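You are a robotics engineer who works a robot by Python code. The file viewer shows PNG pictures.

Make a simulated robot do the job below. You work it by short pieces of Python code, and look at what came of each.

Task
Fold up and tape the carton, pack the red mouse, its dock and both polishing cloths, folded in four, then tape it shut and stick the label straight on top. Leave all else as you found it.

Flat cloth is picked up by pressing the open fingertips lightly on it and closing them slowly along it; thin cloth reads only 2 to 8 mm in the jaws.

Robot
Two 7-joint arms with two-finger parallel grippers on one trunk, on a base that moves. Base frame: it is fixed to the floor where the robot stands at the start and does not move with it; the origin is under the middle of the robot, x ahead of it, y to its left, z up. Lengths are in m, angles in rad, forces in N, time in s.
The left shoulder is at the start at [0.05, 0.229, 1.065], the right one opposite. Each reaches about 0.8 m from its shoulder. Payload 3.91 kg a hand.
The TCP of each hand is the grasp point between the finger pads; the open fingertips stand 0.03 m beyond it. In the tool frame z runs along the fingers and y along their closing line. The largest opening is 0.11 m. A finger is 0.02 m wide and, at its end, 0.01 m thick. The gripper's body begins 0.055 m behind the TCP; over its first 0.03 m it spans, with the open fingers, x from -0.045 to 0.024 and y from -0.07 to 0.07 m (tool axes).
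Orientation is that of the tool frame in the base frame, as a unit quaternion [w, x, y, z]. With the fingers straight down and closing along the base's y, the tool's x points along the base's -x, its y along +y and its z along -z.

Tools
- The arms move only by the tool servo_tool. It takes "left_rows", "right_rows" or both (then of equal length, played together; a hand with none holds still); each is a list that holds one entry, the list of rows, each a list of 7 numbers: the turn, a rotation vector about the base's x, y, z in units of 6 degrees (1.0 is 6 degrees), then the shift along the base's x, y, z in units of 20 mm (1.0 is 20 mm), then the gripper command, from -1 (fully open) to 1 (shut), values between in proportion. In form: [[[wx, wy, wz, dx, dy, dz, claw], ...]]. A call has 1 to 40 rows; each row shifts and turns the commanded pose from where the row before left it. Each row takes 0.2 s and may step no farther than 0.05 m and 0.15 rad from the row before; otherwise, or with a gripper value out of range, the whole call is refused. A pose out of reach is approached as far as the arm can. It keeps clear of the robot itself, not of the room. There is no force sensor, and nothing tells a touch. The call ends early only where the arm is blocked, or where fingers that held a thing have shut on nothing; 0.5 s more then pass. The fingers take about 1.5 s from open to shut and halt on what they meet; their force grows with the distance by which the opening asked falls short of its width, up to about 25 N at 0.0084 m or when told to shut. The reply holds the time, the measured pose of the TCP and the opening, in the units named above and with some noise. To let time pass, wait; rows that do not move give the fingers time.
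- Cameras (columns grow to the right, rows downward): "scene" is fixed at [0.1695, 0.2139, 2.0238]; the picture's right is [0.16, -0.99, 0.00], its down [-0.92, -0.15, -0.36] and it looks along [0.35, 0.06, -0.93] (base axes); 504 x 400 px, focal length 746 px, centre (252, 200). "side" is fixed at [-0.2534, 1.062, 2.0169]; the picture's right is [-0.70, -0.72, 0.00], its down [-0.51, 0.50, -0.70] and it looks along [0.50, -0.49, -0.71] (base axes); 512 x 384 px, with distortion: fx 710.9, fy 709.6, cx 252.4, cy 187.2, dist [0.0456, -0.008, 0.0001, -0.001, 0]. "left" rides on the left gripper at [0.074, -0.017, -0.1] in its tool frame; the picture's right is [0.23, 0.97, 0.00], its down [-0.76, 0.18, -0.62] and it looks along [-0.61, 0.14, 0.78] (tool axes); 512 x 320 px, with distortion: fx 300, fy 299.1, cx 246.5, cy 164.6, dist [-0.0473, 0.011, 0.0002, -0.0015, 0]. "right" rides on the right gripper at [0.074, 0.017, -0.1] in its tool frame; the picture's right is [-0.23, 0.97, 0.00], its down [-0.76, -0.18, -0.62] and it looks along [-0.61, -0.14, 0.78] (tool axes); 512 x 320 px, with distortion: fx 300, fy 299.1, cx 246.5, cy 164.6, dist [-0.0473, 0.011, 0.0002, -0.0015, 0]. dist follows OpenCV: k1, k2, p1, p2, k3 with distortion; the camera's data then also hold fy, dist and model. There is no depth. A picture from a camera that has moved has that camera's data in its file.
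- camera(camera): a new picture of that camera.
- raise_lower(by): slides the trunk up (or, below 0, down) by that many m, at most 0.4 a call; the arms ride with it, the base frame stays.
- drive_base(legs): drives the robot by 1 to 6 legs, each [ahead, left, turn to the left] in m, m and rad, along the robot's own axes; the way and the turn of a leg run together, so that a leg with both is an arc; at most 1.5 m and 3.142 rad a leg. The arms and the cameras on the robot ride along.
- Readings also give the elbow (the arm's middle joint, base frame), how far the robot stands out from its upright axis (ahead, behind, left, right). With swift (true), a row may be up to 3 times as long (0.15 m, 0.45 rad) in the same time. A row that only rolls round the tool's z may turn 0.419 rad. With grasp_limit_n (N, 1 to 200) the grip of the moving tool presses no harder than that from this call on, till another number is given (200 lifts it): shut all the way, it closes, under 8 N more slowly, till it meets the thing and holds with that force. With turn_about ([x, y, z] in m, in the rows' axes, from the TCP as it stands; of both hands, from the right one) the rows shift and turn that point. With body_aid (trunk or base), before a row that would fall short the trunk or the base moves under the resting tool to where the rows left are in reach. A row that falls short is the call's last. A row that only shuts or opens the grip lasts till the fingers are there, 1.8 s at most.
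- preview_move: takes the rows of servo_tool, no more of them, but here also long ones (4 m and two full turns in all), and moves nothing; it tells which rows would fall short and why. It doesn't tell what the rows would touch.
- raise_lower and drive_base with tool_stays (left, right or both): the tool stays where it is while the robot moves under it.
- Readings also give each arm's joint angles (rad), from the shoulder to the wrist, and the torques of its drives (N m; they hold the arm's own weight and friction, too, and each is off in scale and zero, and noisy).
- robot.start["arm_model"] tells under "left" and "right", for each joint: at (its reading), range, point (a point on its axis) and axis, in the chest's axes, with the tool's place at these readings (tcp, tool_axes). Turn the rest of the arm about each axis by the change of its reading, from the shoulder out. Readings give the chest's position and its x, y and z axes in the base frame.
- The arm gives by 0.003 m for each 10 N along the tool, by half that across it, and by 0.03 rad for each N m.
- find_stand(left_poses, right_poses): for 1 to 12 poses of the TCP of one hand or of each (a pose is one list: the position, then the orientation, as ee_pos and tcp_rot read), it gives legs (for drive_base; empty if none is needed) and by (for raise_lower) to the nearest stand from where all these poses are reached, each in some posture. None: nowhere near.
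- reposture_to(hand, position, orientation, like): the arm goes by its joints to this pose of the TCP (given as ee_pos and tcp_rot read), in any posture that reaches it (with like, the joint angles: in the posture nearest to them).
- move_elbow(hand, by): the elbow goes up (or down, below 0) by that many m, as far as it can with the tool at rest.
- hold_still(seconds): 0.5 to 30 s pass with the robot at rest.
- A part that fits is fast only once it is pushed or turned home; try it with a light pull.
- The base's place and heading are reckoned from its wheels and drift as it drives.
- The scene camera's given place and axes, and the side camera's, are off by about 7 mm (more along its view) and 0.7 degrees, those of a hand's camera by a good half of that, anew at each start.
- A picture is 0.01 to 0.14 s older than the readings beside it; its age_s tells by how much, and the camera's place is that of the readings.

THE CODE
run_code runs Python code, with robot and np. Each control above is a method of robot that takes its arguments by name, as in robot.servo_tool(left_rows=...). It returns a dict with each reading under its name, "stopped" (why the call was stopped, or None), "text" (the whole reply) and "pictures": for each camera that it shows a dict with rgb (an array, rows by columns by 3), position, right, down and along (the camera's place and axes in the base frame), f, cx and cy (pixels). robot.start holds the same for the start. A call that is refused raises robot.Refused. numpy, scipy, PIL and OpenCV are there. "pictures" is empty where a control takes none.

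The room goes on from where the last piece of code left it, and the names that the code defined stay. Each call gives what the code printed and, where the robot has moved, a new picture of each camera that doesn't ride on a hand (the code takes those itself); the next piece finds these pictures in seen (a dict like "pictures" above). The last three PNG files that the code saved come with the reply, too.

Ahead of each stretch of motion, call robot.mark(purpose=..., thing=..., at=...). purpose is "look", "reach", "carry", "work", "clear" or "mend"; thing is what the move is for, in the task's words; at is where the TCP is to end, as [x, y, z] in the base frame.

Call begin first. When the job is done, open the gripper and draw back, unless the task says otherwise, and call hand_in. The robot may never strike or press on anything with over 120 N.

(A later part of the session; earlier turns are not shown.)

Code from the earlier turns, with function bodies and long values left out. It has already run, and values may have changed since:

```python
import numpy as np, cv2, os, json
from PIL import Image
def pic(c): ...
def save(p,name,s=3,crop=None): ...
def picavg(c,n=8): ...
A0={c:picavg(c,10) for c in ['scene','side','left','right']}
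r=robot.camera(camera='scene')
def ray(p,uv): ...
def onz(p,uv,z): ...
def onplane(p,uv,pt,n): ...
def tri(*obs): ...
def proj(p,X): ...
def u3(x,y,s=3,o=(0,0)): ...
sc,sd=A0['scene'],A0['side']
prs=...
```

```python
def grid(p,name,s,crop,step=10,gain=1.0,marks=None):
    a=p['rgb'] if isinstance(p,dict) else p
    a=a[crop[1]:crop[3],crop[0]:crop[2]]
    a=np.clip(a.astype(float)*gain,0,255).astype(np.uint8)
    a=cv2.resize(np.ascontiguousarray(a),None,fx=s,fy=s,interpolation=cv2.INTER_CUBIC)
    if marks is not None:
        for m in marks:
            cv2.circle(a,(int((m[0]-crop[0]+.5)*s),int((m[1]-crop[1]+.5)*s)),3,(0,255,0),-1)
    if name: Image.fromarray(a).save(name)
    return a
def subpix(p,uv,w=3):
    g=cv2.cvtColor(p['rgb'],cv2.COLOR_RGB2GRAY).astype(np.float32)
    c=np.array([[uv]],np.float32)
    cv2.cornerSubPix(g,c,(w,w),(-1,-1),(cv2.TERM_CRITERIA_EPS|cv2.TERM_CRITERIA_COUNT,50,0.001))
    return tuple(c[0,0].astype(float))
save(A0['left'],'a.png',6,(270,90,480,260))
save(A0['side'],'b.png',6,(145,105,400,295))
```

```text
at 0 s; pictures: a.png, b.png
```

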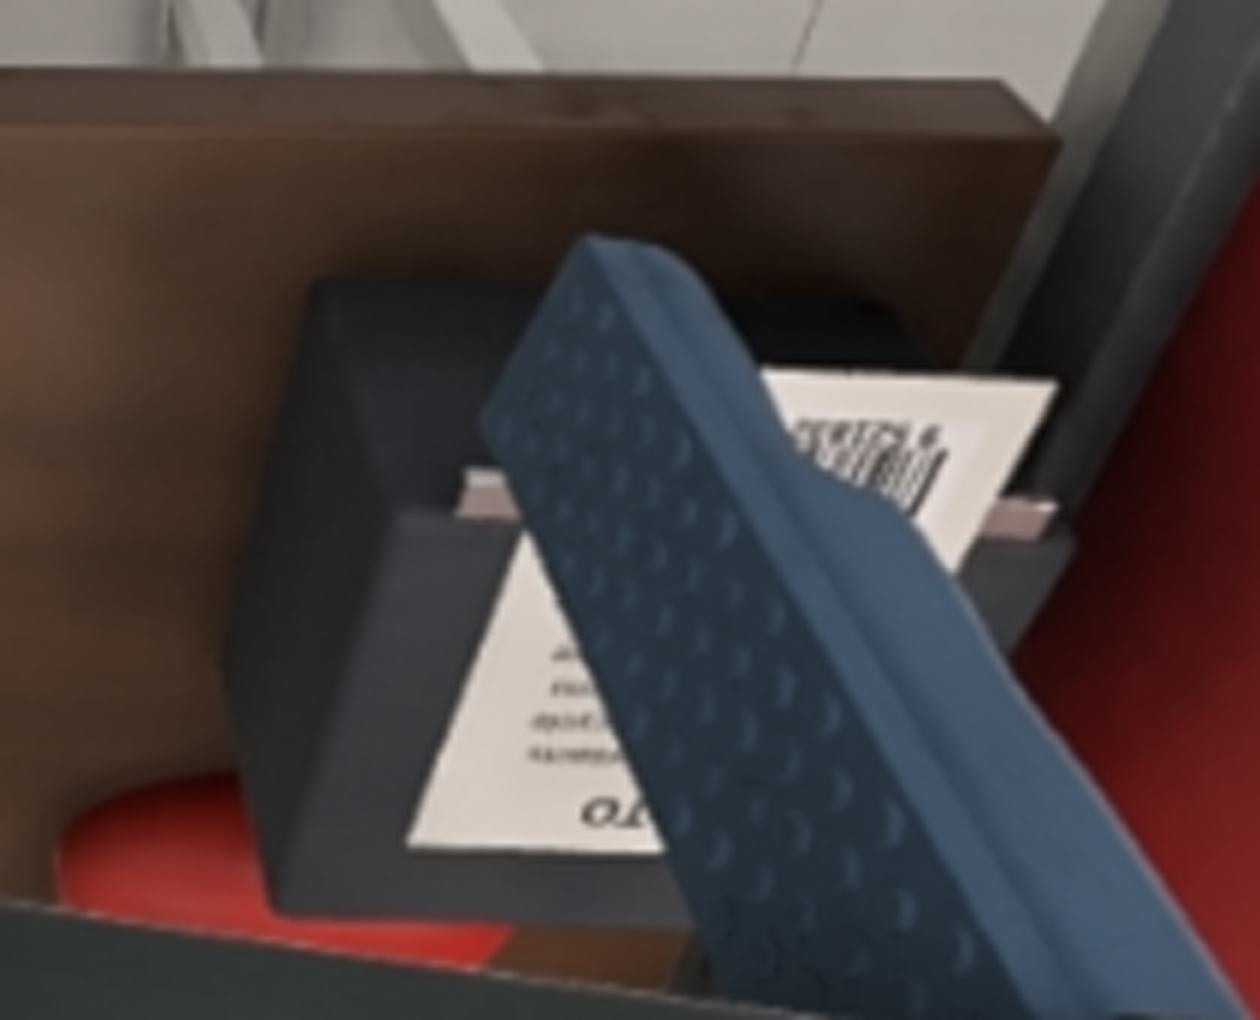

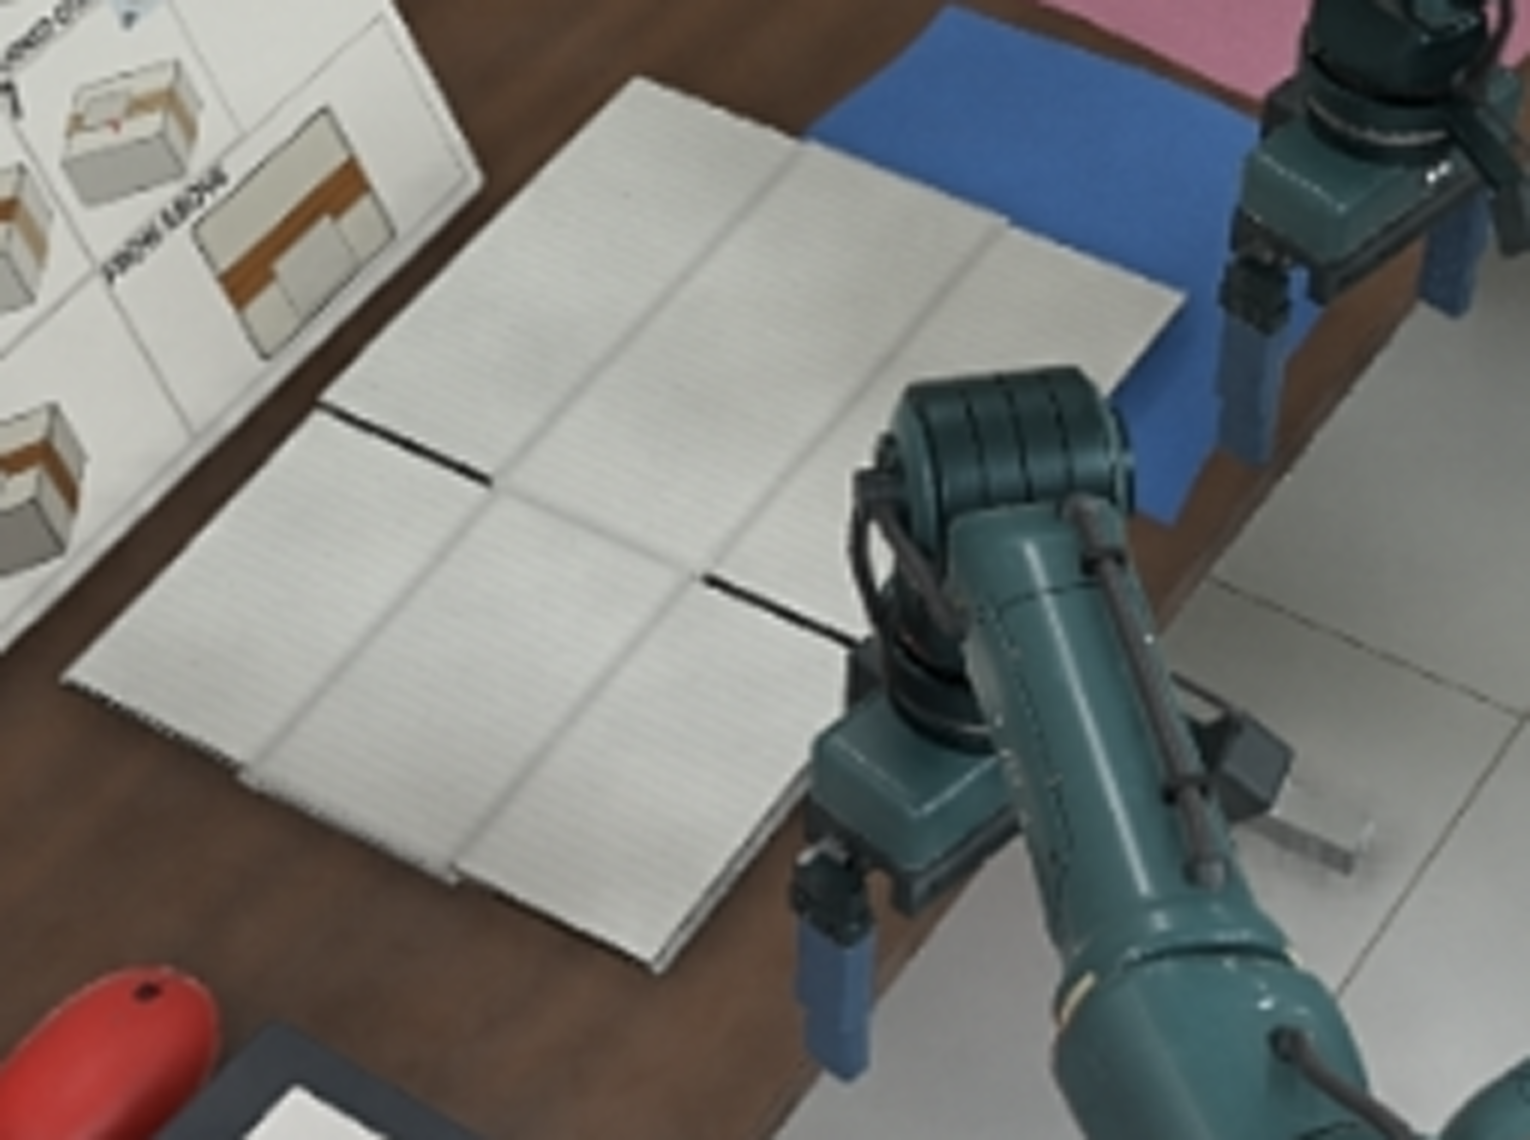

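```python
from scipy.optimize import least_squares
from scipy.spatial.transform import Rotation as Rot
def adj(p,d):
    q=dict(p); R=Rot.from_rotvec(d[3:6]).as_matrix()
    q['position']=np.array(p['position'])+d[:3]
    for k in('right','down','along'): q[k]=R@np.array(p[k])
    return q
S5=lambda x,y:u3(x,y,5,(180,125)); D6=lambda x,y:u3(x,y,6,(145,105)); L6=lambda x,y:u3(x,y,6,(270,90)); L10=lambda x,y:u3(x,y,10,(70,140)); R5=lambda x,y:u3(x,y,5,(170,50)); D8=lambda x,y:u3(x,y,8,(130,255))
OB={'FL':{'scene':S5(54,137),'side':D6(61,680)},
'FR':{'scene':S5(1206,46),'side':D6(637,75)},
'NL':{'scene':S5(89,857),'side':D6(656,958),'left':L10(1340,236)},
'NLb':{'scene':S5(90,870),'side':D6(658,975),'left':L10(1342,190)},
'NR':{'scene':S5(1332,776),'side':D6(1187,295),'right':R5(106,737)},
'slitF':{'scene':S5(528,97),'side':D6(319,405)},
'slitFi':{'scene':S5(546,318),'side':D6(491,483)},
'slitNi':{'scene':S5(574,582),'side':D6(704,578)},
'AN':{'scene':S5(589,819),'right':R5(1306,291)},
'wallNL':{'scene':S5(67,622),'side':D6(447,876),'left':L10(1433,730)},
'wallNR':{'scene':S5(1300,534),'side':D6(1007,216)},
'cardBL':{'scene':u3(449,421),'side':u3(375,700)},'cardBR':{'scene':u3(1114,386),'side':D6(484,182)},
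'labTL':{'scene':u3(160,800),'side':D8(322,445)},'labTR':{'scene':u3(298,798),'side':D8(517,247),'left':L6(406,847)},
'labBL':{'scene':u3(142,1005),'side':D8(682,676),'left':L6(1059,381)},'labBR':{'scene':u3(286,1003),'side':D8(870,462)},
'wheel':{'scene':u3(370,665),'side':D6(148,991)},
'blueNL':{'scene':u3(1144,897),'side':D6(1172,524),'right':R5(476,315)},'blueFR':{'scene':u3(1500,527),'side':D6(951,3)},
'tabNL':{'scene':u3(107,1038),'left':L6(1062,140)},
'foot':{'side':D6(1352,856),'right':((262-.5)/2,(797-640-.5)/2)},
}
del OB['foot']
cams=['scene','side','left','right']
names=list(OB)
X0=np.array([tri(*[(A0[c],uv) for c,uv in OB[n].items()])[0] for n in names])
def res(v):
    d=v[:24].reshape(4,6); X=v[24:].reshape(-1,3); out=[]
    C={c:adj(A0[c],d[i]) for i,c in enumerate(cams)}
    for n,x in zip(names,X):
        for c,uv in OB[n].items(): out+=list((proj(C[c],x)[0]-uv)/0.5)
    for i,c in enumerate(cams):
        s=1 if i<2 else 0.55
        out+=list(d[i,:3]/(0.006*s))+list(d[i,3:]/(0.008*s))
    z=dict(zip(names,X[:,2]))
    out+=[(z['labTL']-z['labTR'])/.001,(z['labBL']-z['labBR'])/.001,(z['labTL']-z['labBL'])/.002,(z['cardBL']-z['cardBR'])/.001,(z['blueNL']-z['blueFR'])/.002,(z['blueNL']-z['tabNL']-.002)/.002,(z['FL']-z['NL'])/.002,(z['FR']-z['NR'])/.002,(z['NLb']-z['tabNL']-0.003)/.002]
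    return np.array(out)
r=least_squares(res,np.r_[np.zeros(24),X0.ravel()])
print(r.cost,len(r.fun)); dC=dict(zip(cams,r.x[:24].reshape(4,6))); print(dC)
XP=dict(zip(names,r.x[24:].reshape(-1,3)))
for n in names: print(n,XP[n])
```

```text
307.2871050419246 131
{'scene': array([ 0.0003, -0.0041,  0.013 ,  0.0041, -0.0027, -0.0004]), 'side': array([ 0.0011,  0.0039, -0.0109, -0.0094, -0.0072, -0.0072]), 'left': array([-0.0004, -0.0052, -0.0048, -0.0074,  0.003 , -0.0005]), 'right': array([-0.    ,  0.0052,  0.0042,  0.0053, -0.0034,  0.003 ])}
FL [0.7281 0.4213 0.7673]
FR [0.8259 0.0028 0.7825]
NL [0.4596 0.3567 0.7689]
NLb [0.4576 0.3563 0.7617]
NR [ 0.5551 -0.0601  0.7865]
slitF [0.77   0.2482 0.7728]
slitFi [0.6831 0.2292 0.7739]
slitNi [0.5844 0.2049 0.773 ]
AN [0.4987 0.1854 0.791 ]
wallNL [0.5436 0.3817 0.7692]
wallNR [ 0.6438 -0.0475  0.7747]
cardBL [0.7409 0.5019 0.7655]
cardBR [0.8323 0.0932 0.7652]
labTL [0.4558 0.5958 0.8369]
labTR [0.4689 0.5202 0.8368]
labBL [0.3435 0.5766 0.8354]
labBR [0.357  0.5011 0.8354]
wheel [0.5664 0.5094 0.7912]
blueNL [0.4954 0.038  0.7532]
blueFR [ 0.7779 -0.1549  0.7563]
tabNL [0.3336 0.6175 0.7568]
at 0 s; pictures: none, as the robot has not moved
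```

```python
C={c:adj(A0[c],dC[c]) for c in cams}
for n in names:
    print(n,{c:np.round(proj(C[c],XP[n])[0]-uv,1).tolist() for c,uv in OB[n].items()})
print(r.fun[-9:])
for n in names:
    if len(OB[n])>2 or 'left' in OB[n] or 'right' in OB[n]:
        ks=list(OB[n])
        for i in range(len(ks)):
            for j in range(i): print(n,ks[j],ks[i],*tri((A0[ks[i]],OB[n][ks[i]]),(A0[ks[j]],OB[n][ks[j]])))
```

```text
FL {'scene': [-0.2, 0.0], 'side': [0.1, -0.4]}
FR {'scene': [-0.7, -0.2], 'side': [0.9, -0.9]}
NL {'scene': [0.2, 0.1], 'side': [-0.1, 0.8], 'left': [-0.2, 0.3]}
NLb {'scene': [0.3, -0.4], 'side': [0.3, 0.5], 'left': [0.1, -0.0]}
NR {'scene': [-1.3, -2.3], 'side': [0.6, -2.2], 'right': [-0.8, -1.9]}
slitF {'scene': [-0.0, -0.1], 'side': [0.1, 0.1]}
slitFi {'scene': [-0.1, -0.4], 'side': [0.5, 0.3]}
slitNi {'scene': [-0.1, -0.2], 'side': [0.2, 0.1]}
AN {'scene': [1.8, -2.0], 'right': [0.5, -1.2]}
wallNL {'scene': [-0.5, -0.9], 'side': [0.9, -0.1], 'left': [-0.0, -0.4]}
wallNR {'scene': [-0.3, -0.9], 'side': [1.3, 0.5]}
cardBL {'scene': [0.2, 0.2], 'side': [-0.3, 0.0]}
cardBR {'scene': [-0.3, -0.5], 'side': [0.7, 0.1]}
labTL {'scene': [0.3, 0.1], 'side': [-0.2, 0.2]}
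labTR {'scene': [0.3, 0.1], 'side': [-0.2, -0.2], 'left': [0.2, -0.1]}
labBL {'scene': [0.5, 0.1], 'side': [0.2, 0.4], 'left': [0.2, 0.3]}
labBR {'scene': [-0.0, -0.2], 'side': [0.2, 0.1]}
wheel {'scene': [0.0, 0.0], 'side': [-0.0, -0.0]}
blueNL {'scene': [0.4, 8.0], 'side': [-5.3, -0.7], 'right': [0.3, 3.2]}
blueFR {'scene': [0.3, -0.5], 'side': [0.3, 1.3]}
tabNL {'scene': [-0.7, -0.3], 'left': [-0.4, -0.4]}
[ 0.0751 -0.0445  0.749   0.2242 -1.5058 -2.786  -0.781  -1.9857  0.9315]
NL scene side [0.4601 0.3583 0.7535] [0.004310642444042122, 0.004310642444042007]
NL scene left [0.4502 0.3585 0.7849] [0.005837562594101376, 0.0058375625941014505]
NL side left [0.4599 0.3656 0.7691] [0.00402940312363515, 0.00402940312363522]
NLb scene side [0.4581 0.3584 0.7447] [0.0049133699081435845, 0.004913369908143598]
NLb scene left [0.4469 0.3579 0.7803] [0.005836640795178359, 0.00583664079517821]
NLb side left [0.4597 0.3651 0.7593] [0.00455103114799408, 0.0045510311479939995]
NR scene side [ 0.5596 -0.0649  0.7544] [0.006473600105185697, 0.006473600105185772]
NR scene right [ 0.5389 -0.0573  0.8025] [0.0003831142493991961, 0.00038311424939902]
NR side right [ 0.5812 -0.0801  0.744 ] [0.007940769867659276, 0.007940769867659523]
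AN scene right [0.4958 0.1835 0.7815] [0.0067947593997168074, 0.006794759399716793]
wallNL scene side [0.5465 0.3837 0.7466] [0.006312913544820188, 0.006312913544820197]
wallNL scene left [0.5288 0.3815 0.7892] [0.006352449620137457, 0.006352449620137422]
wallNL side left [0.5453 0.3923 0.7685] [0.005938091455853971, 0.005938091455853982]
labTR scene side [0.4697 0.523  0.8187] [0.0040235864322242946, 0.0040235864322241775]
labTR scene left [0.4551 0.5134 0.858 ] [0.002776699127912311, 0.0027766991279124403]
labTR side left [0.4679 0.5299 0.8386] [0.005476097529180669, 0.00547609752918076]
labBL scene side [0.3434 0.579  0.8194] [0.0039605742178657425, 0.003960574217865898]
labBL scene left [0.3342 0.5645 0.8606] [0.0001366447691396929, 0.0001366447691397359]
labBL side left [0.3427 0.5866 0.8369] [0.0037267243180830515, 0.0037267243180832783]
blueNL scene side [0.4986 0.0351 0.7354] [0.008967927439669926, 0.00896792743966995]
blueNL scene right [0.518  0.0308 0.6965] [0.002653874795894117, 0.002653874795894169]
blueNL side right [0.4945 0.0304 0.7341] [0.003574476024740907, 0.00357447602474103]
tabNL scene left [0.3232 0.5984 0.795 ] [0.0005460149060295959, 0.0005460149060297374]
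at 0 s; pictures: none, as the robot has not moved
```

```python
del OB['blueNL']['scene']
r=least_squares(res,np.r_[np.zeros(24),X0.ravel()])
print(r.cost,len(r.fun)); dC=dict(zip(cams,r.x[:24].reshape(4,6))); print(dC)
XP=dict(zip(names,r.x[24:].reshape(-1,3)))
C={c:adj(A0[c],dC[c]) for c in cams}
for n in names:
    print(n,XP[n],{c:np.round(proj(C[c],XP[n])[0]-uv,1).tolist() for c,uv in OB[n].items()})
print(r.fun[-9:])
J=r.jac; cov=np.linalg.inv(J.T@J); print('sd',np.sqrt(np.diag(cov))[24:30])
```

```text
15.368969791084181 129
{'scene': array([ 0.0002, -0.0014,  0.0074,  0.0028, -0.0061,  0.0016]), 'side': array([ 0.0018, -0.0017,  0.0015, -0.0035, -0.0055, -0.0073]), 'left': array([ 0.0017, -0.0049, -0.0027, -0.0056,  0.0006, -0.0011]), 'right': array([-0.0023,  0.0059,  0.    ,  0.002 ,  0.0009,  0.003 ])}
FL [0.7281 0.4221 0.7722] {'scene': [-0.2, -0.0], 'side': [0.2, -0.3]}
FR [0.8299 0.0037 0.7799] {'scene': [0.1, 0.1], 'side': [-0.3, 0.1]}
NL [0.4609 0.3572 0.7735] {'scene': [0.1, 0.4], 'side': [-0.6, 0.6], 'left': [-0.3, 0.2]}
NLb [0.4581 0.3569 0.7677] {'scene': [0.0, 0.2], 'side': [0.1, -0.0], 'left': [0.0, 0.2]}
NR [ 0.557  -0.0615  0.7794] {'scene': [0.0, 0.1], 'side': [-0.0, -0.1], 'right': [0.0, 0.1]}
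slitF [0.7692 0.2501 0.7789] {'scene': [0.0, 0.1], 'side': [-0.1, -0.1]}
slitFi [0.6828 0.231  0.7797] {'scene': [-0.0, -0.1], 'side': [0.2, 0.1]}
slitNi [0.5848 0.2066 0.7785] {'scene': [0.1, 0.2], 'side': [-0.3, -0.1]}
AN [0.5016 0.1894 0.7779] {'scene': [0.1, -0.1], 'right': [0.0, -0.1]}
wallNL [0.5445 0.3821 0.7738] {'scene': [-0.5, -0.7], 'side': [0.7, -0.3], 'left': [0.0, -0.4]}
wallNR [ 0.6438 -0.0439  0.7806] {'scene': [-0.1, -0.3], 'side': [0.4, 0.2]}
cardBL [0.7407 0.5023 0.7708] {'scene': [0.1, 0.0], 'side': [-0.1, 0.1]}
cardBR [0.8316 0.0961 0.7707] {'scene': [-0.1, -0.1], 'side': [0.2, -0.0]}
labTL [0.457  0.595  0.8409] {'scene': [0.1, -0.1], 'side': [0.0, 0.2]}
labTR [0.4702 0.5197 0.841 ] {'scene': [0.3, 0.0], 'side': [-0.2, -0.2], 'left': [0.2, -0.2]}
labBL [0.3454 0.5757 0.8394] {'scene': [0.2, 0.0], 'side': [0.0, 0.0], 'left': [0.1, 0.1]}
labBR [0.3587 0.5004 0.8393] {'scene': [-0.0, 0.1], 'side': [-0.0, -0.1]}
wheel [0.5673 0.5093 0.7954] {'scene': [-0.0, -0.1], 'side': [0.1, 0.0]}
blueNL [0.4779 0.0392 0.7675] {'side': [0.1, -0.2], 'right': [0.0, -0.0]}
blueFR [ 0.7745 -0.148   0.7681] {'scene': [0.1, 0.1], 'side': [-0.3, 0.1]}
tabNL [0.3347 0.6135 0.7657] {'scene': [-0.3, 0.1], 'left': [-0.2, -0.0]}
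[-0.1373  0.1215  0.7397  0.1035 -0.2652 -0.0652 -0.6442  0.2708 -0.4818]
sd [0.0036 0.0028 0.0038 0.0045 0.0033 0.0041]
at 0 s; pictures: none, as the robot has not moved
```

```python
ZT=0.766
sc,sd=C['scene'],C['side']
e1=onz(sc,u3(107,1038),ZT); e2=onz(sc,u3(1050,990),ZT); e3=onz(sc,u3(148,142),ZT); e4=onz(sc,u3(1500,77),ZT); e5=onz(sd,u3(778,82),ZT); e6=onz(sd,u3(1292,268),ZT)
print(e1,e2,e3,e4,e5,e6)
for a,b in((e1,e2),(e3,e4),(e3,e5),(e1,e6)): print(np.degrees(np.arctan2((b-a)[0],-(b-a)[1])))
TH=np.radians(12.6)
RT=Rot.from_euler('z',TH).as_matrix()
def T2B(p): return RT@np.array(p,float)
def B2T(p): return RT.T@np.array(p,float)
for e in(e1,e2,e3,e4,e5,e6): print(B2T(e))
for n in names: print(n,B2T(XP[n]))
def ortho(p,z,xr=(0.35,1.1),yr=(-0.75,0.7),res=0.001,name=None,gridstep=0.1,gain=1.0):
    xs=np.arange(xr[1],xr[0],-res); ys=np.arange(yr[1],yr[0],-res)
    Y,X=np.meshgrid(ys,xs)
    Pw=np.stack([X,Y,np.full_like(X,z)],-1).reshape(-1,3)@RT.T-p['position']
    c=np.stack([Pw@p['right'],Pw@p['down'],Pw@p['along']],1)
    x=c[:,0]/c[:,2];y=c[:,1]/c[:,2]; r2=x*x+y*y
    k=np.array(p.get('dist',np.zeros(5)))
    f=1+k[0]*r2+k[1]*r2*r2
    xd=x*f+2*k[2]*x*y+k[3]*(r2+2*x*x); yd=y*f+k[2]*(r2+2*y*y)+2*k[3]*x*y
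    u=p['f']*xd+p['cx']; v=p.get('fy',p['f'])*yd+p['cy']
    bad=(c[:,2]<=0.01)|(r2>2); u[bad]=-10
    im=cv2.remap(p['rgb'],u.reshape(X.shape).astype(np.float32),v.reshape(X.shape).astype(np.float32),cv2.INTER_CUBIC)
    im=np.clip(im*float(gain),0,255).astype(np.uint8)
    if gridstep:
        ov=im.copy()
        for gx in np.arange(np.ceil(xr[0]/gridstep)*gridstep,xr[1],gridstep):
            j=int(round((xr[1]-gx)/res)); cv2.line(ov,(0,j),(im.shape[1],j),(0,255,255),1); cv2.putText(im,'%.2f'%gx,(2,j-2),0,0.45,(255,255,0),1); cv2.putText(ov,'%.2f'%gx,(2,j-2),0,0.45,(255,255,0),1)
        for gy in np.arange(np.ceil(yr[0]/gridstep)*gridstep,yr[1],gridstep):
            i=int(round((yr[1]-gy)/res)); cv2.line(ov,(i,0),(i,im.shape[0]),(0,255,255),1); cv2.putText(im,'%.2f'%gy,(i+2,12),0,0.45,(255,255,0),1); cv2.putText(ov,'%.2f'%gy,(i+2,12),0,0.45,(255,255,0),1)
        im=cv2.addWeighted(im,0.7,ov,0.3,0)
    if name: Image.fromarray(im).save(name)
    return im
ortho(sc,ZT,name='a.png'); ortho(sd,ZT,name='b.png',yr=(-0.8,0.7));
```

```text
[0.3348 0.613  0.766 ] [0.4473 0.0916 0.766 ] [0.9103 0.7422 0.766 ] [ 1.1035 -0.1345  0.766 ] [ 1.1472 -0.3466  0.766 ] [ 0.5677 -0.4657  0.766 ]
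12.168682874215458
12.425976076807748
12.2761554296064
12.18312809997926
[0.4605 0.5252 0.766 ]
[ 0.4565 -0.0082  0.766 ]
[1.0503 0.5258 0.766 ]
[ 1.0476 -0.3719  0.766 ]
[ 1.044  -0.5885  0.766 ]
[ 0.4525 -0.5783  0.766 ]
FL [0.8026 0.2531 0.7722]
FR [ 0.8107 -0.1774  0.7799]
NL [0.5277 0.2481 0.7735]
NLb [0.525  0.2484 0.7677]
NR [ 0.5302 -0.1815  0.7794]
slitF [0.8052 0.0763 0.7789]
slitFi [0.7168 0.0765 0.7797]
slitNi [0.6158 0.0741 0.7785]
AN [0.5308 0.0754 0.7779]
wallNL [0.6147 0.2541 0.7738]
wallNR [ 0.6188 -0.1833  0.7806]
cardBL [0.8324 0.3286 0.7708]
cardBR [ 0.8325 -0.0877  0.7707]
labTL [0.5758 0.481  0.8409]
labTR [0.5722 0.4046 0.841 ]
labBL [0.4626 0.4865 0.8394]
labBR [0.4592 0.4101 0.8393]
wheel [0.6648 0.3733 0.7954]
blueNL [ 0.475  -0.066   0.7675]
blueFR [ 0.7235 -0.3134  0.7681]
tabNL [0.4605 0.5257 0.7657]
at 0 s; pictures: a.png, b.png
```

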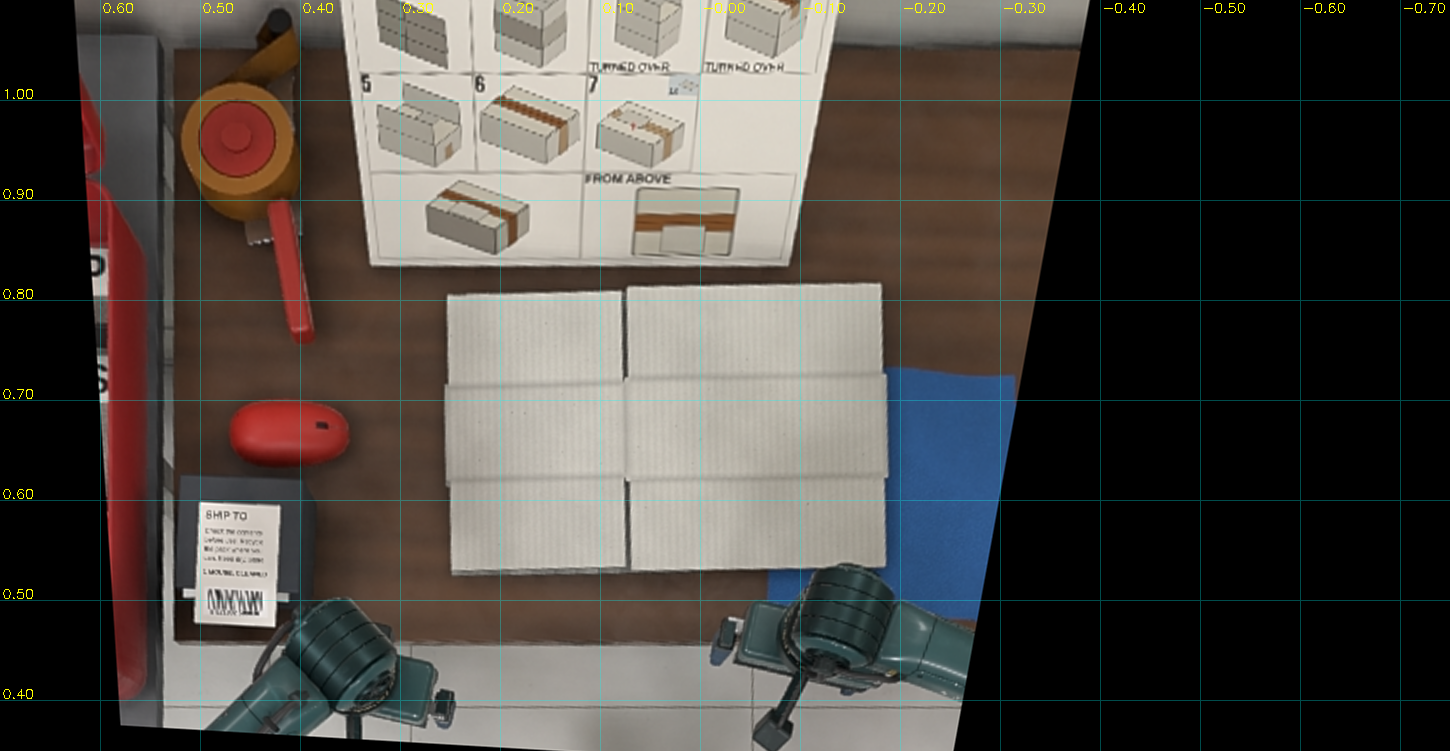

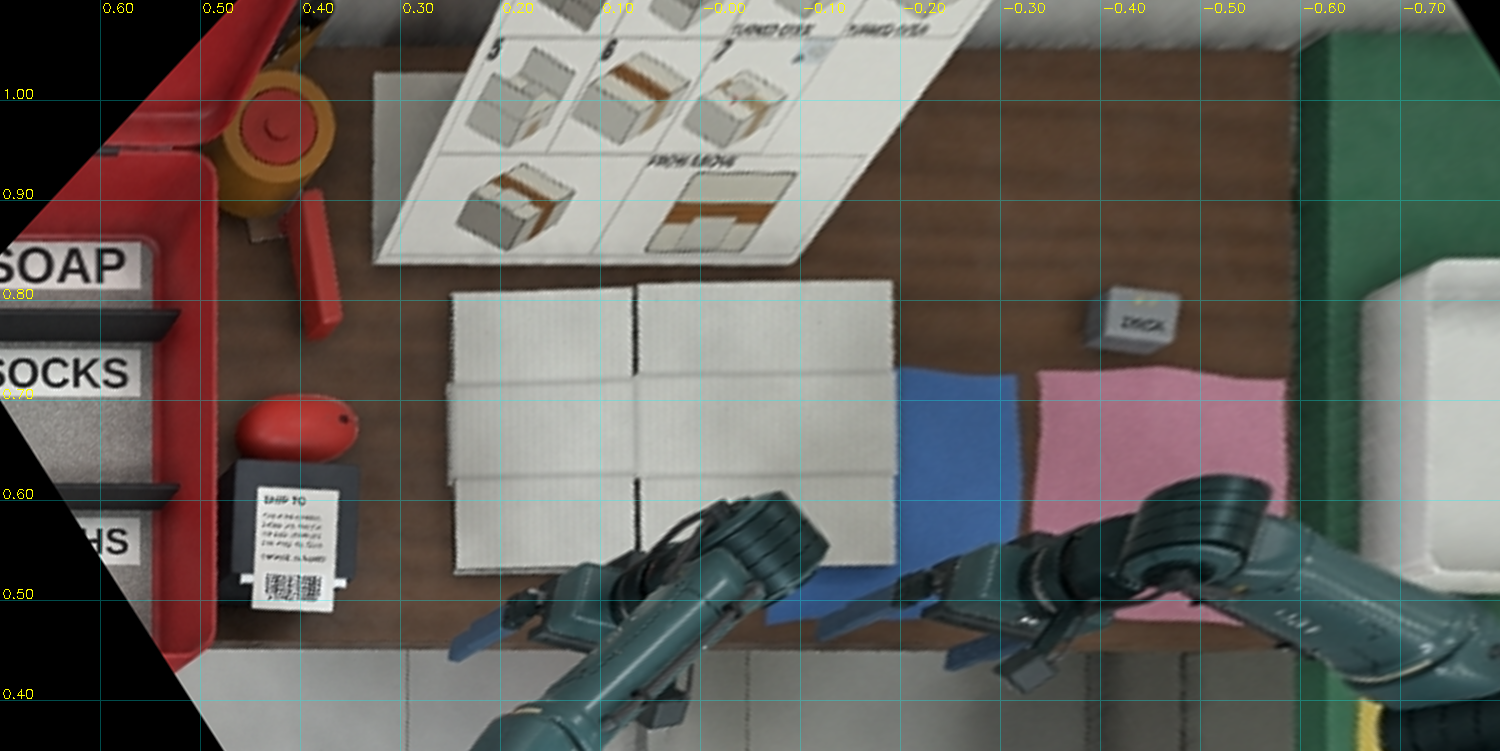

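```python
TH=np.radians(12.25); RT=Rot.from_euler('z',TH).as_matrix()
AM=robot.start['arm_model']
def q2R(q): return Rot.from_quat([q[1],q[2],q[3],q[0]]).as_matrix()
def R2q(R):
    q=Rot.from_matrix(R).as_quat(); return [float(q[3]),float(q[0]),float(q[1]),float(q[2])]
def rv(v): return Rot.from_rotvec(np.array(v,float)).as_matrix()
def Rx(d): return rv([np.radians(d),0,0])
def Ry(d): return rv([0,np.radians(d),0])
def Rz(d): return rv([0,0,np.radians(d)])
RD=np.diag([-1.,1,-1])
def fk(h,q):
    m=AM[h]; R=np.eye(3); t=np.zeros(3); pts=[];axs=[]
    for i in range(7):
        p=np.array(m['point'][i]); a=np.array(m['axis'][i]); a=a/np.linalg.norm(a)
        pts.append(R@p+t); axs.append(R@a)
        Ri=rv(a*(q[i]-m['at'][i]))
        t=R@(p-Ri@p)+t; R=R@Ri
    T=np.array(m['tool_axes']).T
    U,_,V=np.linalg.svd(T); T=U@V
    return R@np.array(m['tcp'])+t,R@T,np.array(pts),np.array(axs)
ST=dict(robot.start)
def chestT():
    return B2T(ST['chest position']),RT.T@np.array(ST['chest axes']).T
def ik(h,p,R,q0,chest=None,it=100):
    cp,cR=chest if chest is not None else chestT()
    p=cR.T@(np.array(p)-cp); R=cR.T@R
    lim=np.array(AM[h]['range']); q=np.clip(np.array(q0,float),lim[:,0]+.03,lim[:,1]-.03)
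    for k in range(it):
        pp,RR,pts,axs=fk(h,q)
        e=np.r_[p-pp,0.3*Rot.from_matrix(R@RR.T).as_rotvec()]
        if np.linalg.norm(e)<2e-4: break
        J=np.vstack([np.cross(axs,pp-pts).T,0.3*axs.T])
        w=np.ones(7)
        for _ in range(3):
            Jw=J*w; dq=w*(Jw.T@np.linalg.solve(Jw@Jw.T+1e-4*np.eye(6),e))
            bad=((q<=lim[:,0]+.031)&(dq<0))|((q>=lim[:,1]-.031)&(dq>0))
            if not bad.any(): break
            w[bad]=0
        dq*=min(1,0.3/ (np.abs(dq).max()+1e-9))
        q=np.clip(q+dq,lim[:,0]+.03,lim[:,1]-.03)
    return q,float(np.linalg.norm(e)),cR@pts[3]+cp
def meas(h): return B2T(ST[h+'_ee_pos']),RT.T@q2R(ST[h+'_tcp_rot'])
for h in('left','right'):
    print(fk(h,ST[h+'_joint angles'])[0],meas(h))
# obstacles
for nm,a,b in [('case near-right rim',(25,1140),(655,1095)),('case far-right rim',(30,335),(140,787)),('divider',(14,535),(248,900))]:
    x,e=tri((sc,u3(*a)),(sd,u3(*b))); print(nm,B2T(x),e)
# card top: lies in vertical plane through its left edge
for uv,Y in((u3(168,377),0.329),(u3(521,108),-0.083)):
    print('card top',B2T(onplane(sd,uv,T2B([0,Y,0]),T2B([0,1,0]))))
for n in names: print(n,B2T(XP[n]))
print(robot.find_stand(left_poses=[list(T2B([0.667,0.27,0.8]))+R2q(RT@Rz(-90)@RD)],right_poses=[list(T2B([0.667,-0.2,0.8]))+R2q(RT@Rz(90)@RD)])['text'])
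```

```text
[ 0.3013  0.3795 -0.1026] (array([0.375 , 0.3066, 0.9622]), array([[-0.9764,  0.2161,  0.0056],
       [ 0.2161,  0.9763,  0.007 ],
       [-0.004 ,  0.008 , -1.    ]]))
[ 0.4158  0.0293 -0.1447] (array([ 0.4128, -0.0597,  0.9208]), array([[-0.9759,  0.218 , -0.0059],
       [ 0.218 ,  0.9759,  0.0013],
       [ 0.006 , -0.    , -1.    ]]))
case near-right rim [0.3995 0.5427 0.8671] [0.012179891317679372, 0.012179891317679332]
case far-right rim [0.8307 0.5545 0.8967] [0.004351477896519035, 0.0043514778965193695]
divider [0.7257 0.5685 0.8608] [0.0015877541611855606, 0.0015877541611856536]
card top [0.9855 0.329  1.023 ]
card top [ 0.9828 -0.083   1.0271]
FL [0.8011 0.258  0.7722]
FR [ 0.8118 -0.1724  0.7799]
NL [0.5262 0.2513 0.7735]
NLb [0.5234 0.2516 0.7677]
NR [ 0.5313 -0.1783  0.7794]
slitF [0.8047 0.0812 0.7789]
slitFi [0.7163 0.0809 0.7797]
slitNi [0.6153 0.0778 0.7785]
AN [0.5304 0.0787 0.7779]
wallNL [0.6132 0.2579 0.7738]
wallNR [ 0.6199 -0.1795  0.7806]
cardBL [0.8304 0.3337 0.7708]
cardBR [ 0.833  -0.0826  0.7707]
labTL [0.5728 0.4845 0.8409]
labTR [0.5697 0.4081 0.841 ]
labBL [0.4597 0.4893 0.8394]
labBR [0.4567 0.4129 0.8393]
wheel [0.6625 0.3773 0.7954]
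blueNL [ 0.4754 -0.0631  0.7675]
blueFR [ 0.7254 -0.309   0.7681]
tabNL [0.4573 0.5286 0.7657]
legs: [[0.225, 0.0, 0.0]]
by: 0.0
at 0 s; pictures: scene, side
```

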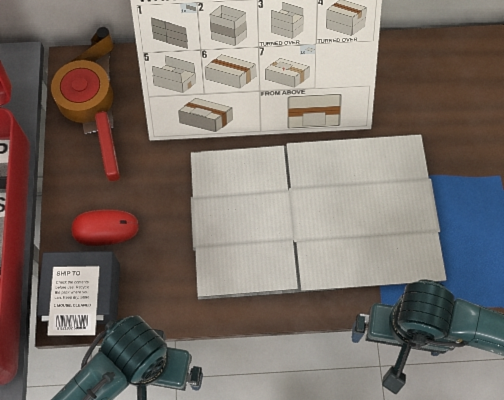

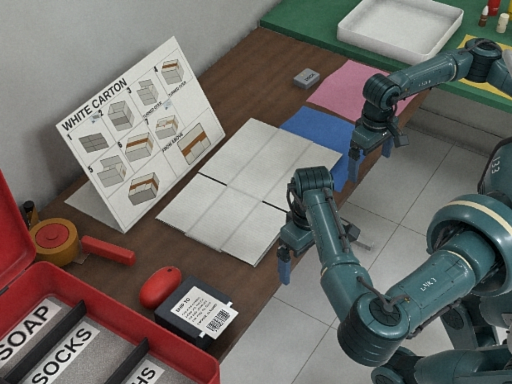

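```python
def upd(r):
    for k,v in r.items():
        if k not in('pictures',): ST[k]=v
    return r
def baseT():
    x,y,h=ST['robot x, y, heading']; return B2T([x,y,0])[:2],h-TH
def drive_to(X,Y,hd=0.0,**kw):
    b,h=baseT(); d=rv([0,0,-h])@np.array([X-b[0],Y-b[1],0]); th=hd-h
    V=np.eye(2) if abs(th)<1e-4 else np.array([[np.sin(th)/th,-(1-np.cos(th))/th],[(1-np.cos(th))/th,np.sin(th)/th]])
    al=np.linalg.solve(V,d[:2])
    r=upd(robot.drive_base(legs=[[float(al[0]),float(al[1]),float(th)]],**kw)); return r
robot.mark(purpose='reach',thing='carton',at=[float(v) for v in T2B([0.546,0.13,0.92])])
r=drive_to(0.13,0.10)
print(r['text']); print(baseT(),meas('left'),meas('right'))
```

```text
time: 1.9
left_ee_pos: [0.3158, 0.5558, 0.9623]
left_tcp_rot: [0.001, -0.109, 0.994, 0.005]
left_grip_width: 0.11
left_joint angles: [0.358, 1.84, -0.169, 2.232, 1.881, -1.573, 0.586]
left_joint torques: [4.86, 8.04, 6.44, -1.15, 0.04, -0.18, -0.04]
left_elbow: [0.0289, 0.644, 1.146]
right_ee_pos: [0.5047, 0.24, 0.9209]
right_tcp_rot: [-0.003, -0.108, 0.994, 0.0]
right_grip_width: 0.11
right_joint angles: [1.588, 0.175, -1.449, 1.614, -1.543, 1.695, -1.693]
right_joint torques: [12.29, -0.19, 7.78, 0.47, -0.03, 0.17, 0.01]
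right_elbow: [0.5128, -0.058, 1.073]
trunk travel left (down, up): [-0.285, 0.218]
robot x, y, heading: [0.1086, 0.1184, 0.222]
stands out: [0.46, 0.3, 0.6, 0.32]
chest position: [0.1053, 0.1198, 1.0651]
chest axes: [[0.9756, 0.2197, -0.0001], [-0.2197, 0.9756, -0.0002], [0.0001, 0.0002, 1.0]]
(array([0.1312, 0.0927]), np.float64(0.008197166630694641)) (array([0.4265, 0.4761, 0.9623]), array([[-1.    , -0.0047,  0.003 ],
       [-0.0046,  0.9999,  0.0097],
       [-0.0031,  0.0097, -0.9999]])) (array([0.5441, 0.1274, 0.9209]), array([[-1.    , -0.0026, -0.006 ],
       [-0.0027,  1.    ,  0.0006],
       [ 0.006 ,  0.0006, -1.    ]]))
at 2 s; pictures: scene, side
```

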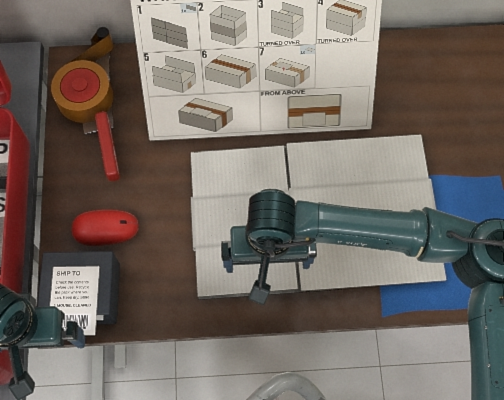

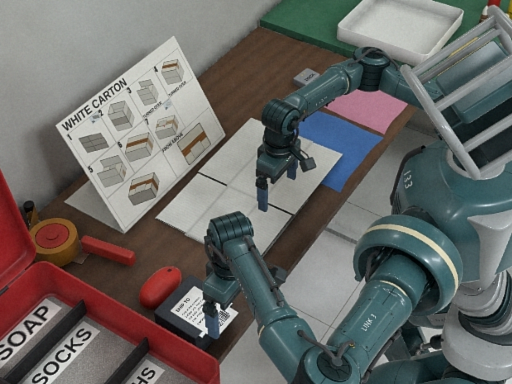

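```python
from scipy.spatial.transform import Slerp
CMD={h:list(meas(h))+[0.11] for h in('left','right')}
def sync(h=None):
    for k in([h] if h else('left','right')):
        p,R=meas(k); CMD[k][0]=p; CMD[k][1]=R
def ang(Ra,Rb): return float(np.linalg.norm(Rot.from_matrix(Rb@Ra.T).as_rotvec()))
def seg(a,b,n):
    w=Rot.from_matrix(b[1]@a[1].T).as_rotvec()
    return [(a[0]+(b[0]-a[0])*t,rv(w*t)@a[1],a[2]+(b[2]-a[2])*t) for t in np.arange(1,n+1)/n]
def path(h,wps,v=0.035,w=0.11,start=None,smooth=0):
    """wps: list of (p,R,open[,n rows]); None keeps the value"""
    a=tuple(start if start is not None else CMD[h]); a0=a; out=[]
    for wp in wps:
        b=(np.array(wp[0],float) if wp[0] is not None else a[0],wp[1] if wp[1] is not None else a[1],wp[2] if wp[2] is not None else a[2])
        n=wp[3] if len(wp)>3 else max(1,int(np.ceil(max(np.linalg.norm(b[0]-a[0])/v,ang(a[1],b[1])/w)-1e-6)))
        out+=seg(a,b,n); a=b
    for _ in range(smooth):
        P=np.array([a0[0]]+[o[0] for o in out]); P[1:-1]=0.25*P[:-2]+0.5*P[1:-1]+0.25*P[2:]
        out=[(P[i+1],o[1],o[2]) for i,o in enumerate(out)]
    return out
def torows(h,poses,start=None):
    a=start if start is not None else CMD[h]; rows=[]
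    for b in poses:
        w=RT@Rot.from_matrix(b[1]@a[1].T).as_rotvec(); d=RT@(b[0]-a[0])
        rows.append([float(x) for x in np.r_[w/np.radians(6),d/0.02,np.clip(1-b[2]/0.055,-1,1)]]); a=b
    return rows
def pad(L,R):
    if L and R:
        n=max(len(L),len(R)); L=L+[L[-1]]*(n-len(L)); R=R+[R[-1]]*(n-len(R))
    return L,R
def prev(L=None,R=None):
    L,R=pad(L,R); kw={}
    if L and len(L)>40 or R and len(R)>40:
        n=len(L or R); idx=np.unique(np.linspace(0,n-1,40).round().astype(int)); L=L and [L[i] for i in idx]; R=R and [R[i] for i in idx]
    if L: kw['left_rows']=[torows('left',L)]
    if R: kw['right_rows']=[torows('right',R)]
    print(robot.preview_move(**kw)['text'])
LOG=[]
def status(hs=('left','right')):
    for h in hs:
        p,R=meas(h); print(h,'p',p,'err mm',np.round((p-CMD[h][0])*1000,1),'deg',round(np.degrees(ang(R,CMD[h][1])),1),'w',ST[h+'_grip_width'],'q',ST[h+'_joint angles'],'elb',np.round(B2T(ST[h+'_elbow']),2))
def go(L=None,R=None,quiet=False,**opt):
    L,R=pad(L,R); n=len(L or R)
    for i in range(0,n,40):
        kw=dict(opt)
        if L: kw['left_rows']=[torows('left',L[i:i+40])]
        if R: kw['right_rows']=[torows('right',R[i:i+40])]
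        r=upd(robot.servo_tool(**kw)); LOG.append({k:v for k,v in r.items() if k!='pictures'})
        if L: CMD['left']=list(L[i:i+40][-1])
        if R: CMD['right']=list(R[i:i+40][-1])
        if r['stopped']:
            print('STOPPED',r['stopped']); break
    if not quiet: print('t',r['time'],'chest z',r['chest position'][2]); status([h for h,x in(('left',L),('right',R)) if x])
    return r
def mark(purpose,thing,at): robot.mark(purpose=purpose,thing=thing,at=[float(v) for v in T2B(at)])
def hp(h,n=4):
    p=picavg(h,n); p['tool']=meas(h); p['hand']=h; return p
H1={h:hp(h) for h in('left','right')}
save(np.vstack([H1['left']['rgb'],H1['right']['rgb']]),'hands.png',2.5)
RL0=Rz(-90+0.8)@RD; RR0=Rz(90+0.8)@RD
L=path('left',[([0.664,0.285,0.86],RL0,0.06,16)]); R=path('right',[([0.668,-0.205,0.86],RR0,0.06,16)])
prev(L,R)
for h,Pth in(('left',L),('right',R)):
    q=ST[h+'_joint angles']
    for p in Pth: q,e,el=ik(h,p[0],p[1],q)
    print(q,e,el)
```

```text
left hand would fall short: row 15, 16 (row 15: joint 1, 2 at its end (1 is at the shoulder); short by 0.007 m and 0.035 rad; another posture of the arm reaches the last pose; with body_aid the robot looks for a place from which the rows are in reach)
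right hand would fall short: row 10, 11, 12, 13, 14, 15, 16 (row 10: joint 7 at its end (1 is at the shoulder); short by 0.023 m and 0.105 rad; another posture of the arm reaches the last pose; with body_aid the robot looks for a place from which the rows are in reach)
[-1.1216  2.5356  0.8856  1.5806  1.9585 -1.1211 -0.7945] 0.03474709148304066 [0.4183 0.4898 1.168 ]
[ 2.0972  0.6325 -2.5356  2.0173 -1.9572  0.8589 -2.972 ] 0.18389265534036528 [ 0.4113 -0.3068  1.1797]
at 2 s; pictures: scene, side, hands.png
```

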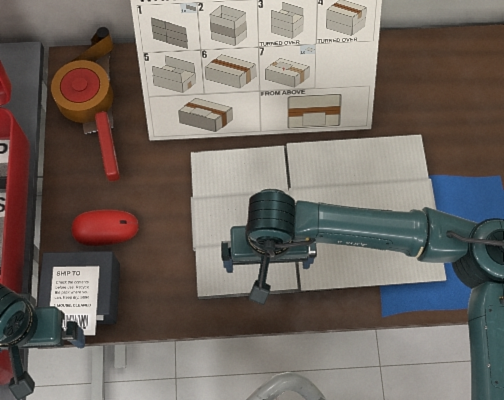

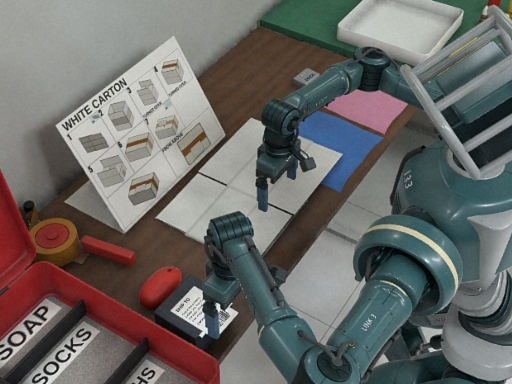

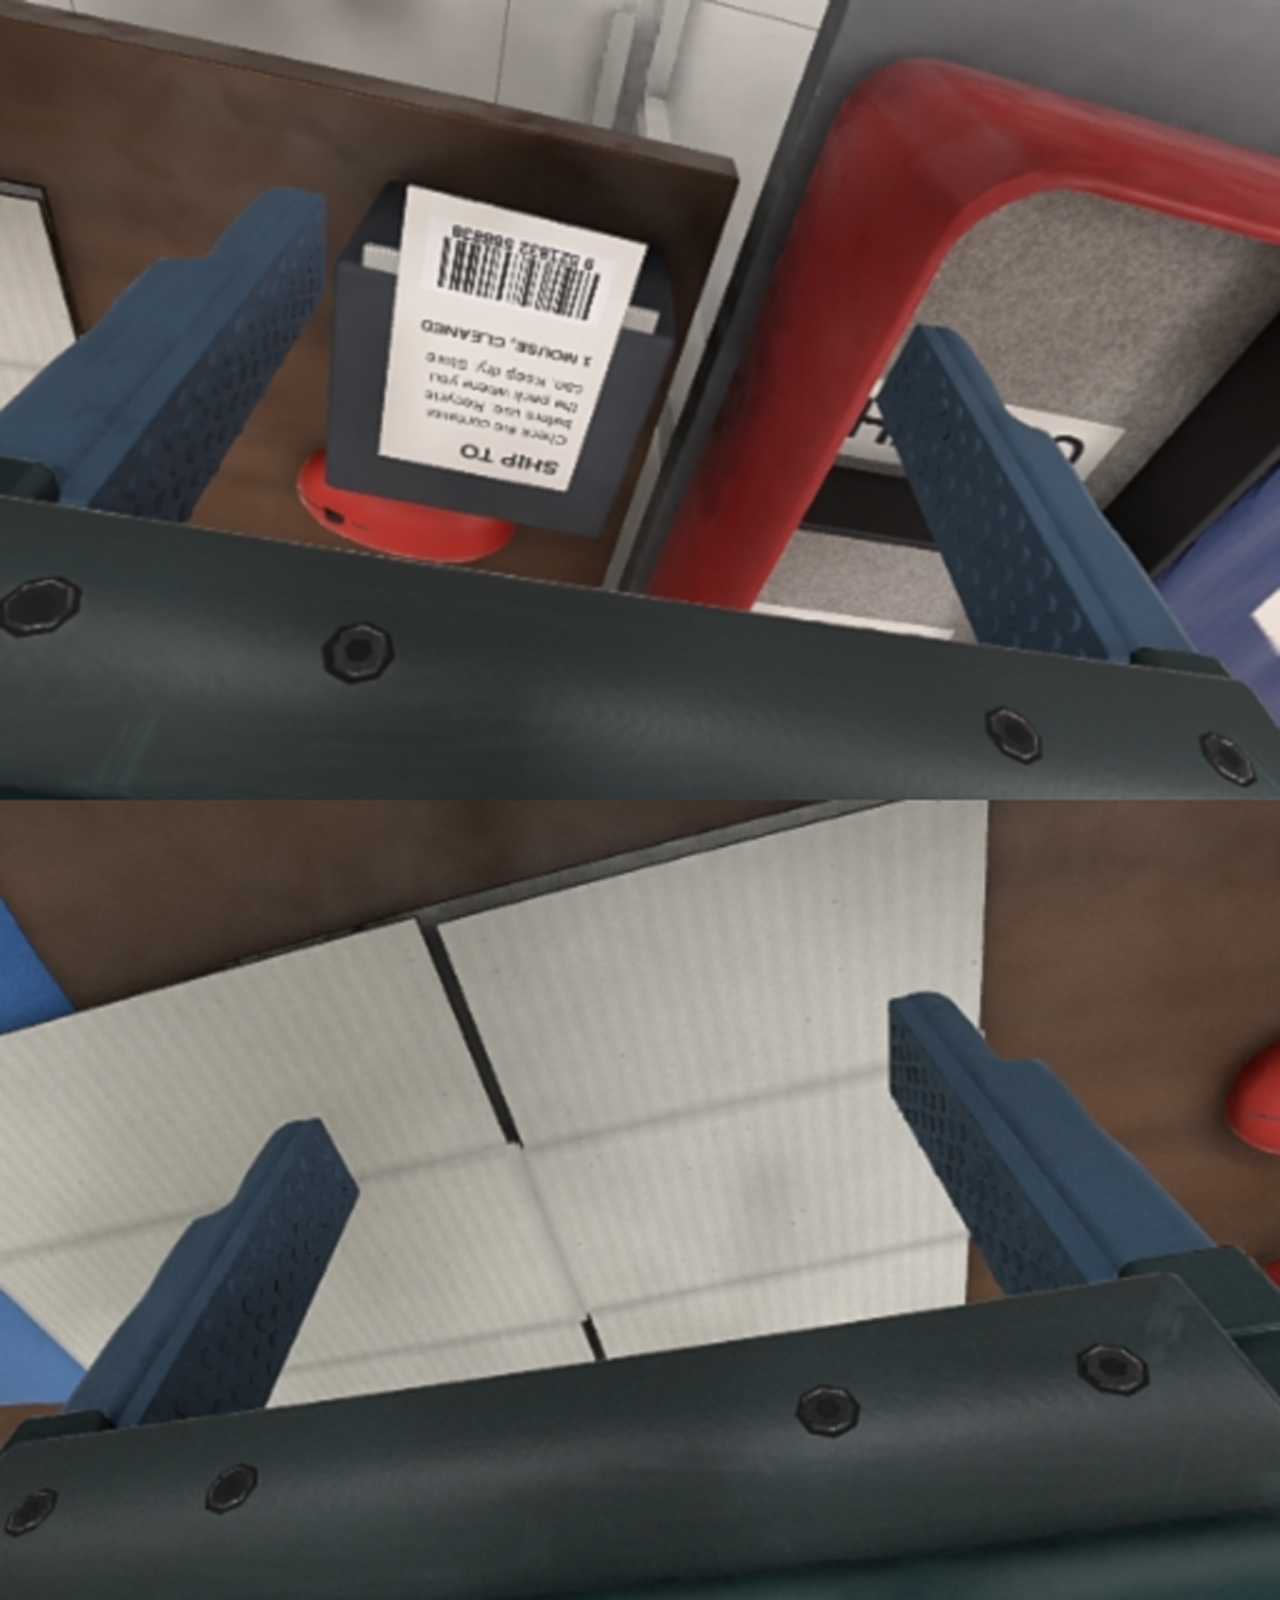

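```python
Z0={h:fk(h,np.zeros(7)) for h in('left','right')}
for h in Z0: print(h,Z0[h][0],'\n',Z0[h][1],'\n',np.hstack([Z0[h][2],Z0[h][3]]))
```

```text
left [ 0.05    0.2291 -0.8   ] 
 [[-1.     -0.     -0.0001]
 [-0.      1.      0.0002]
 [ 0.0001  0.0002 -1.    ]] 
 [[ 0.05    0.1646  0.      0.     -1.      0.    ]
 [ 0.05    0.229   0.      1.      0.     -0.0001]
 [ 0.05    0.229  -0.093   0.0001 -0.      1.    ]
 [ 0.07    0.229  -0.31    0.0001 -1.     -0.0001]
 [ 0.05    0.229  -0.406   0.0001 -0.0001  1.    ]
 [ 0.05    0.2291 -0.61    0.0001 -1.     -0.0002]
 [ 0.0499  0.2291 -0.665   0.     -0.0002  1.    ]]
right [ 0.0498 -0.229  -0.7999] 
 [[-1.     -0.0002 -0.0001]
 [-0.0002  1.      0.0002]
 [ 0.0001  0.0002 -1.    ]] 
 [[ 0.05   -0.1646  0.      0.     -1.      0.    ]
 [ 0.05   -0.229   0.     -1.      0.      0.0001]
 [ 0.05   -0.229  -0.093  -0.0001  0.0001 -1.    ]
 [ 0.07   -0.2291 -0.31    0.     -1.     -0.0001]
 [ 0.05   -0.229  -0.4059 -0.      0.0001 -1.    ]
 [ 0.0499 -0.2289 -0.6099  0.     -1.     -0.0002]
 [ 0.0498 -0.229  -0.6649 -0.0001  0.0002 -1.    ]]
at 2 s; pictures: none, as the robot has not moved
```

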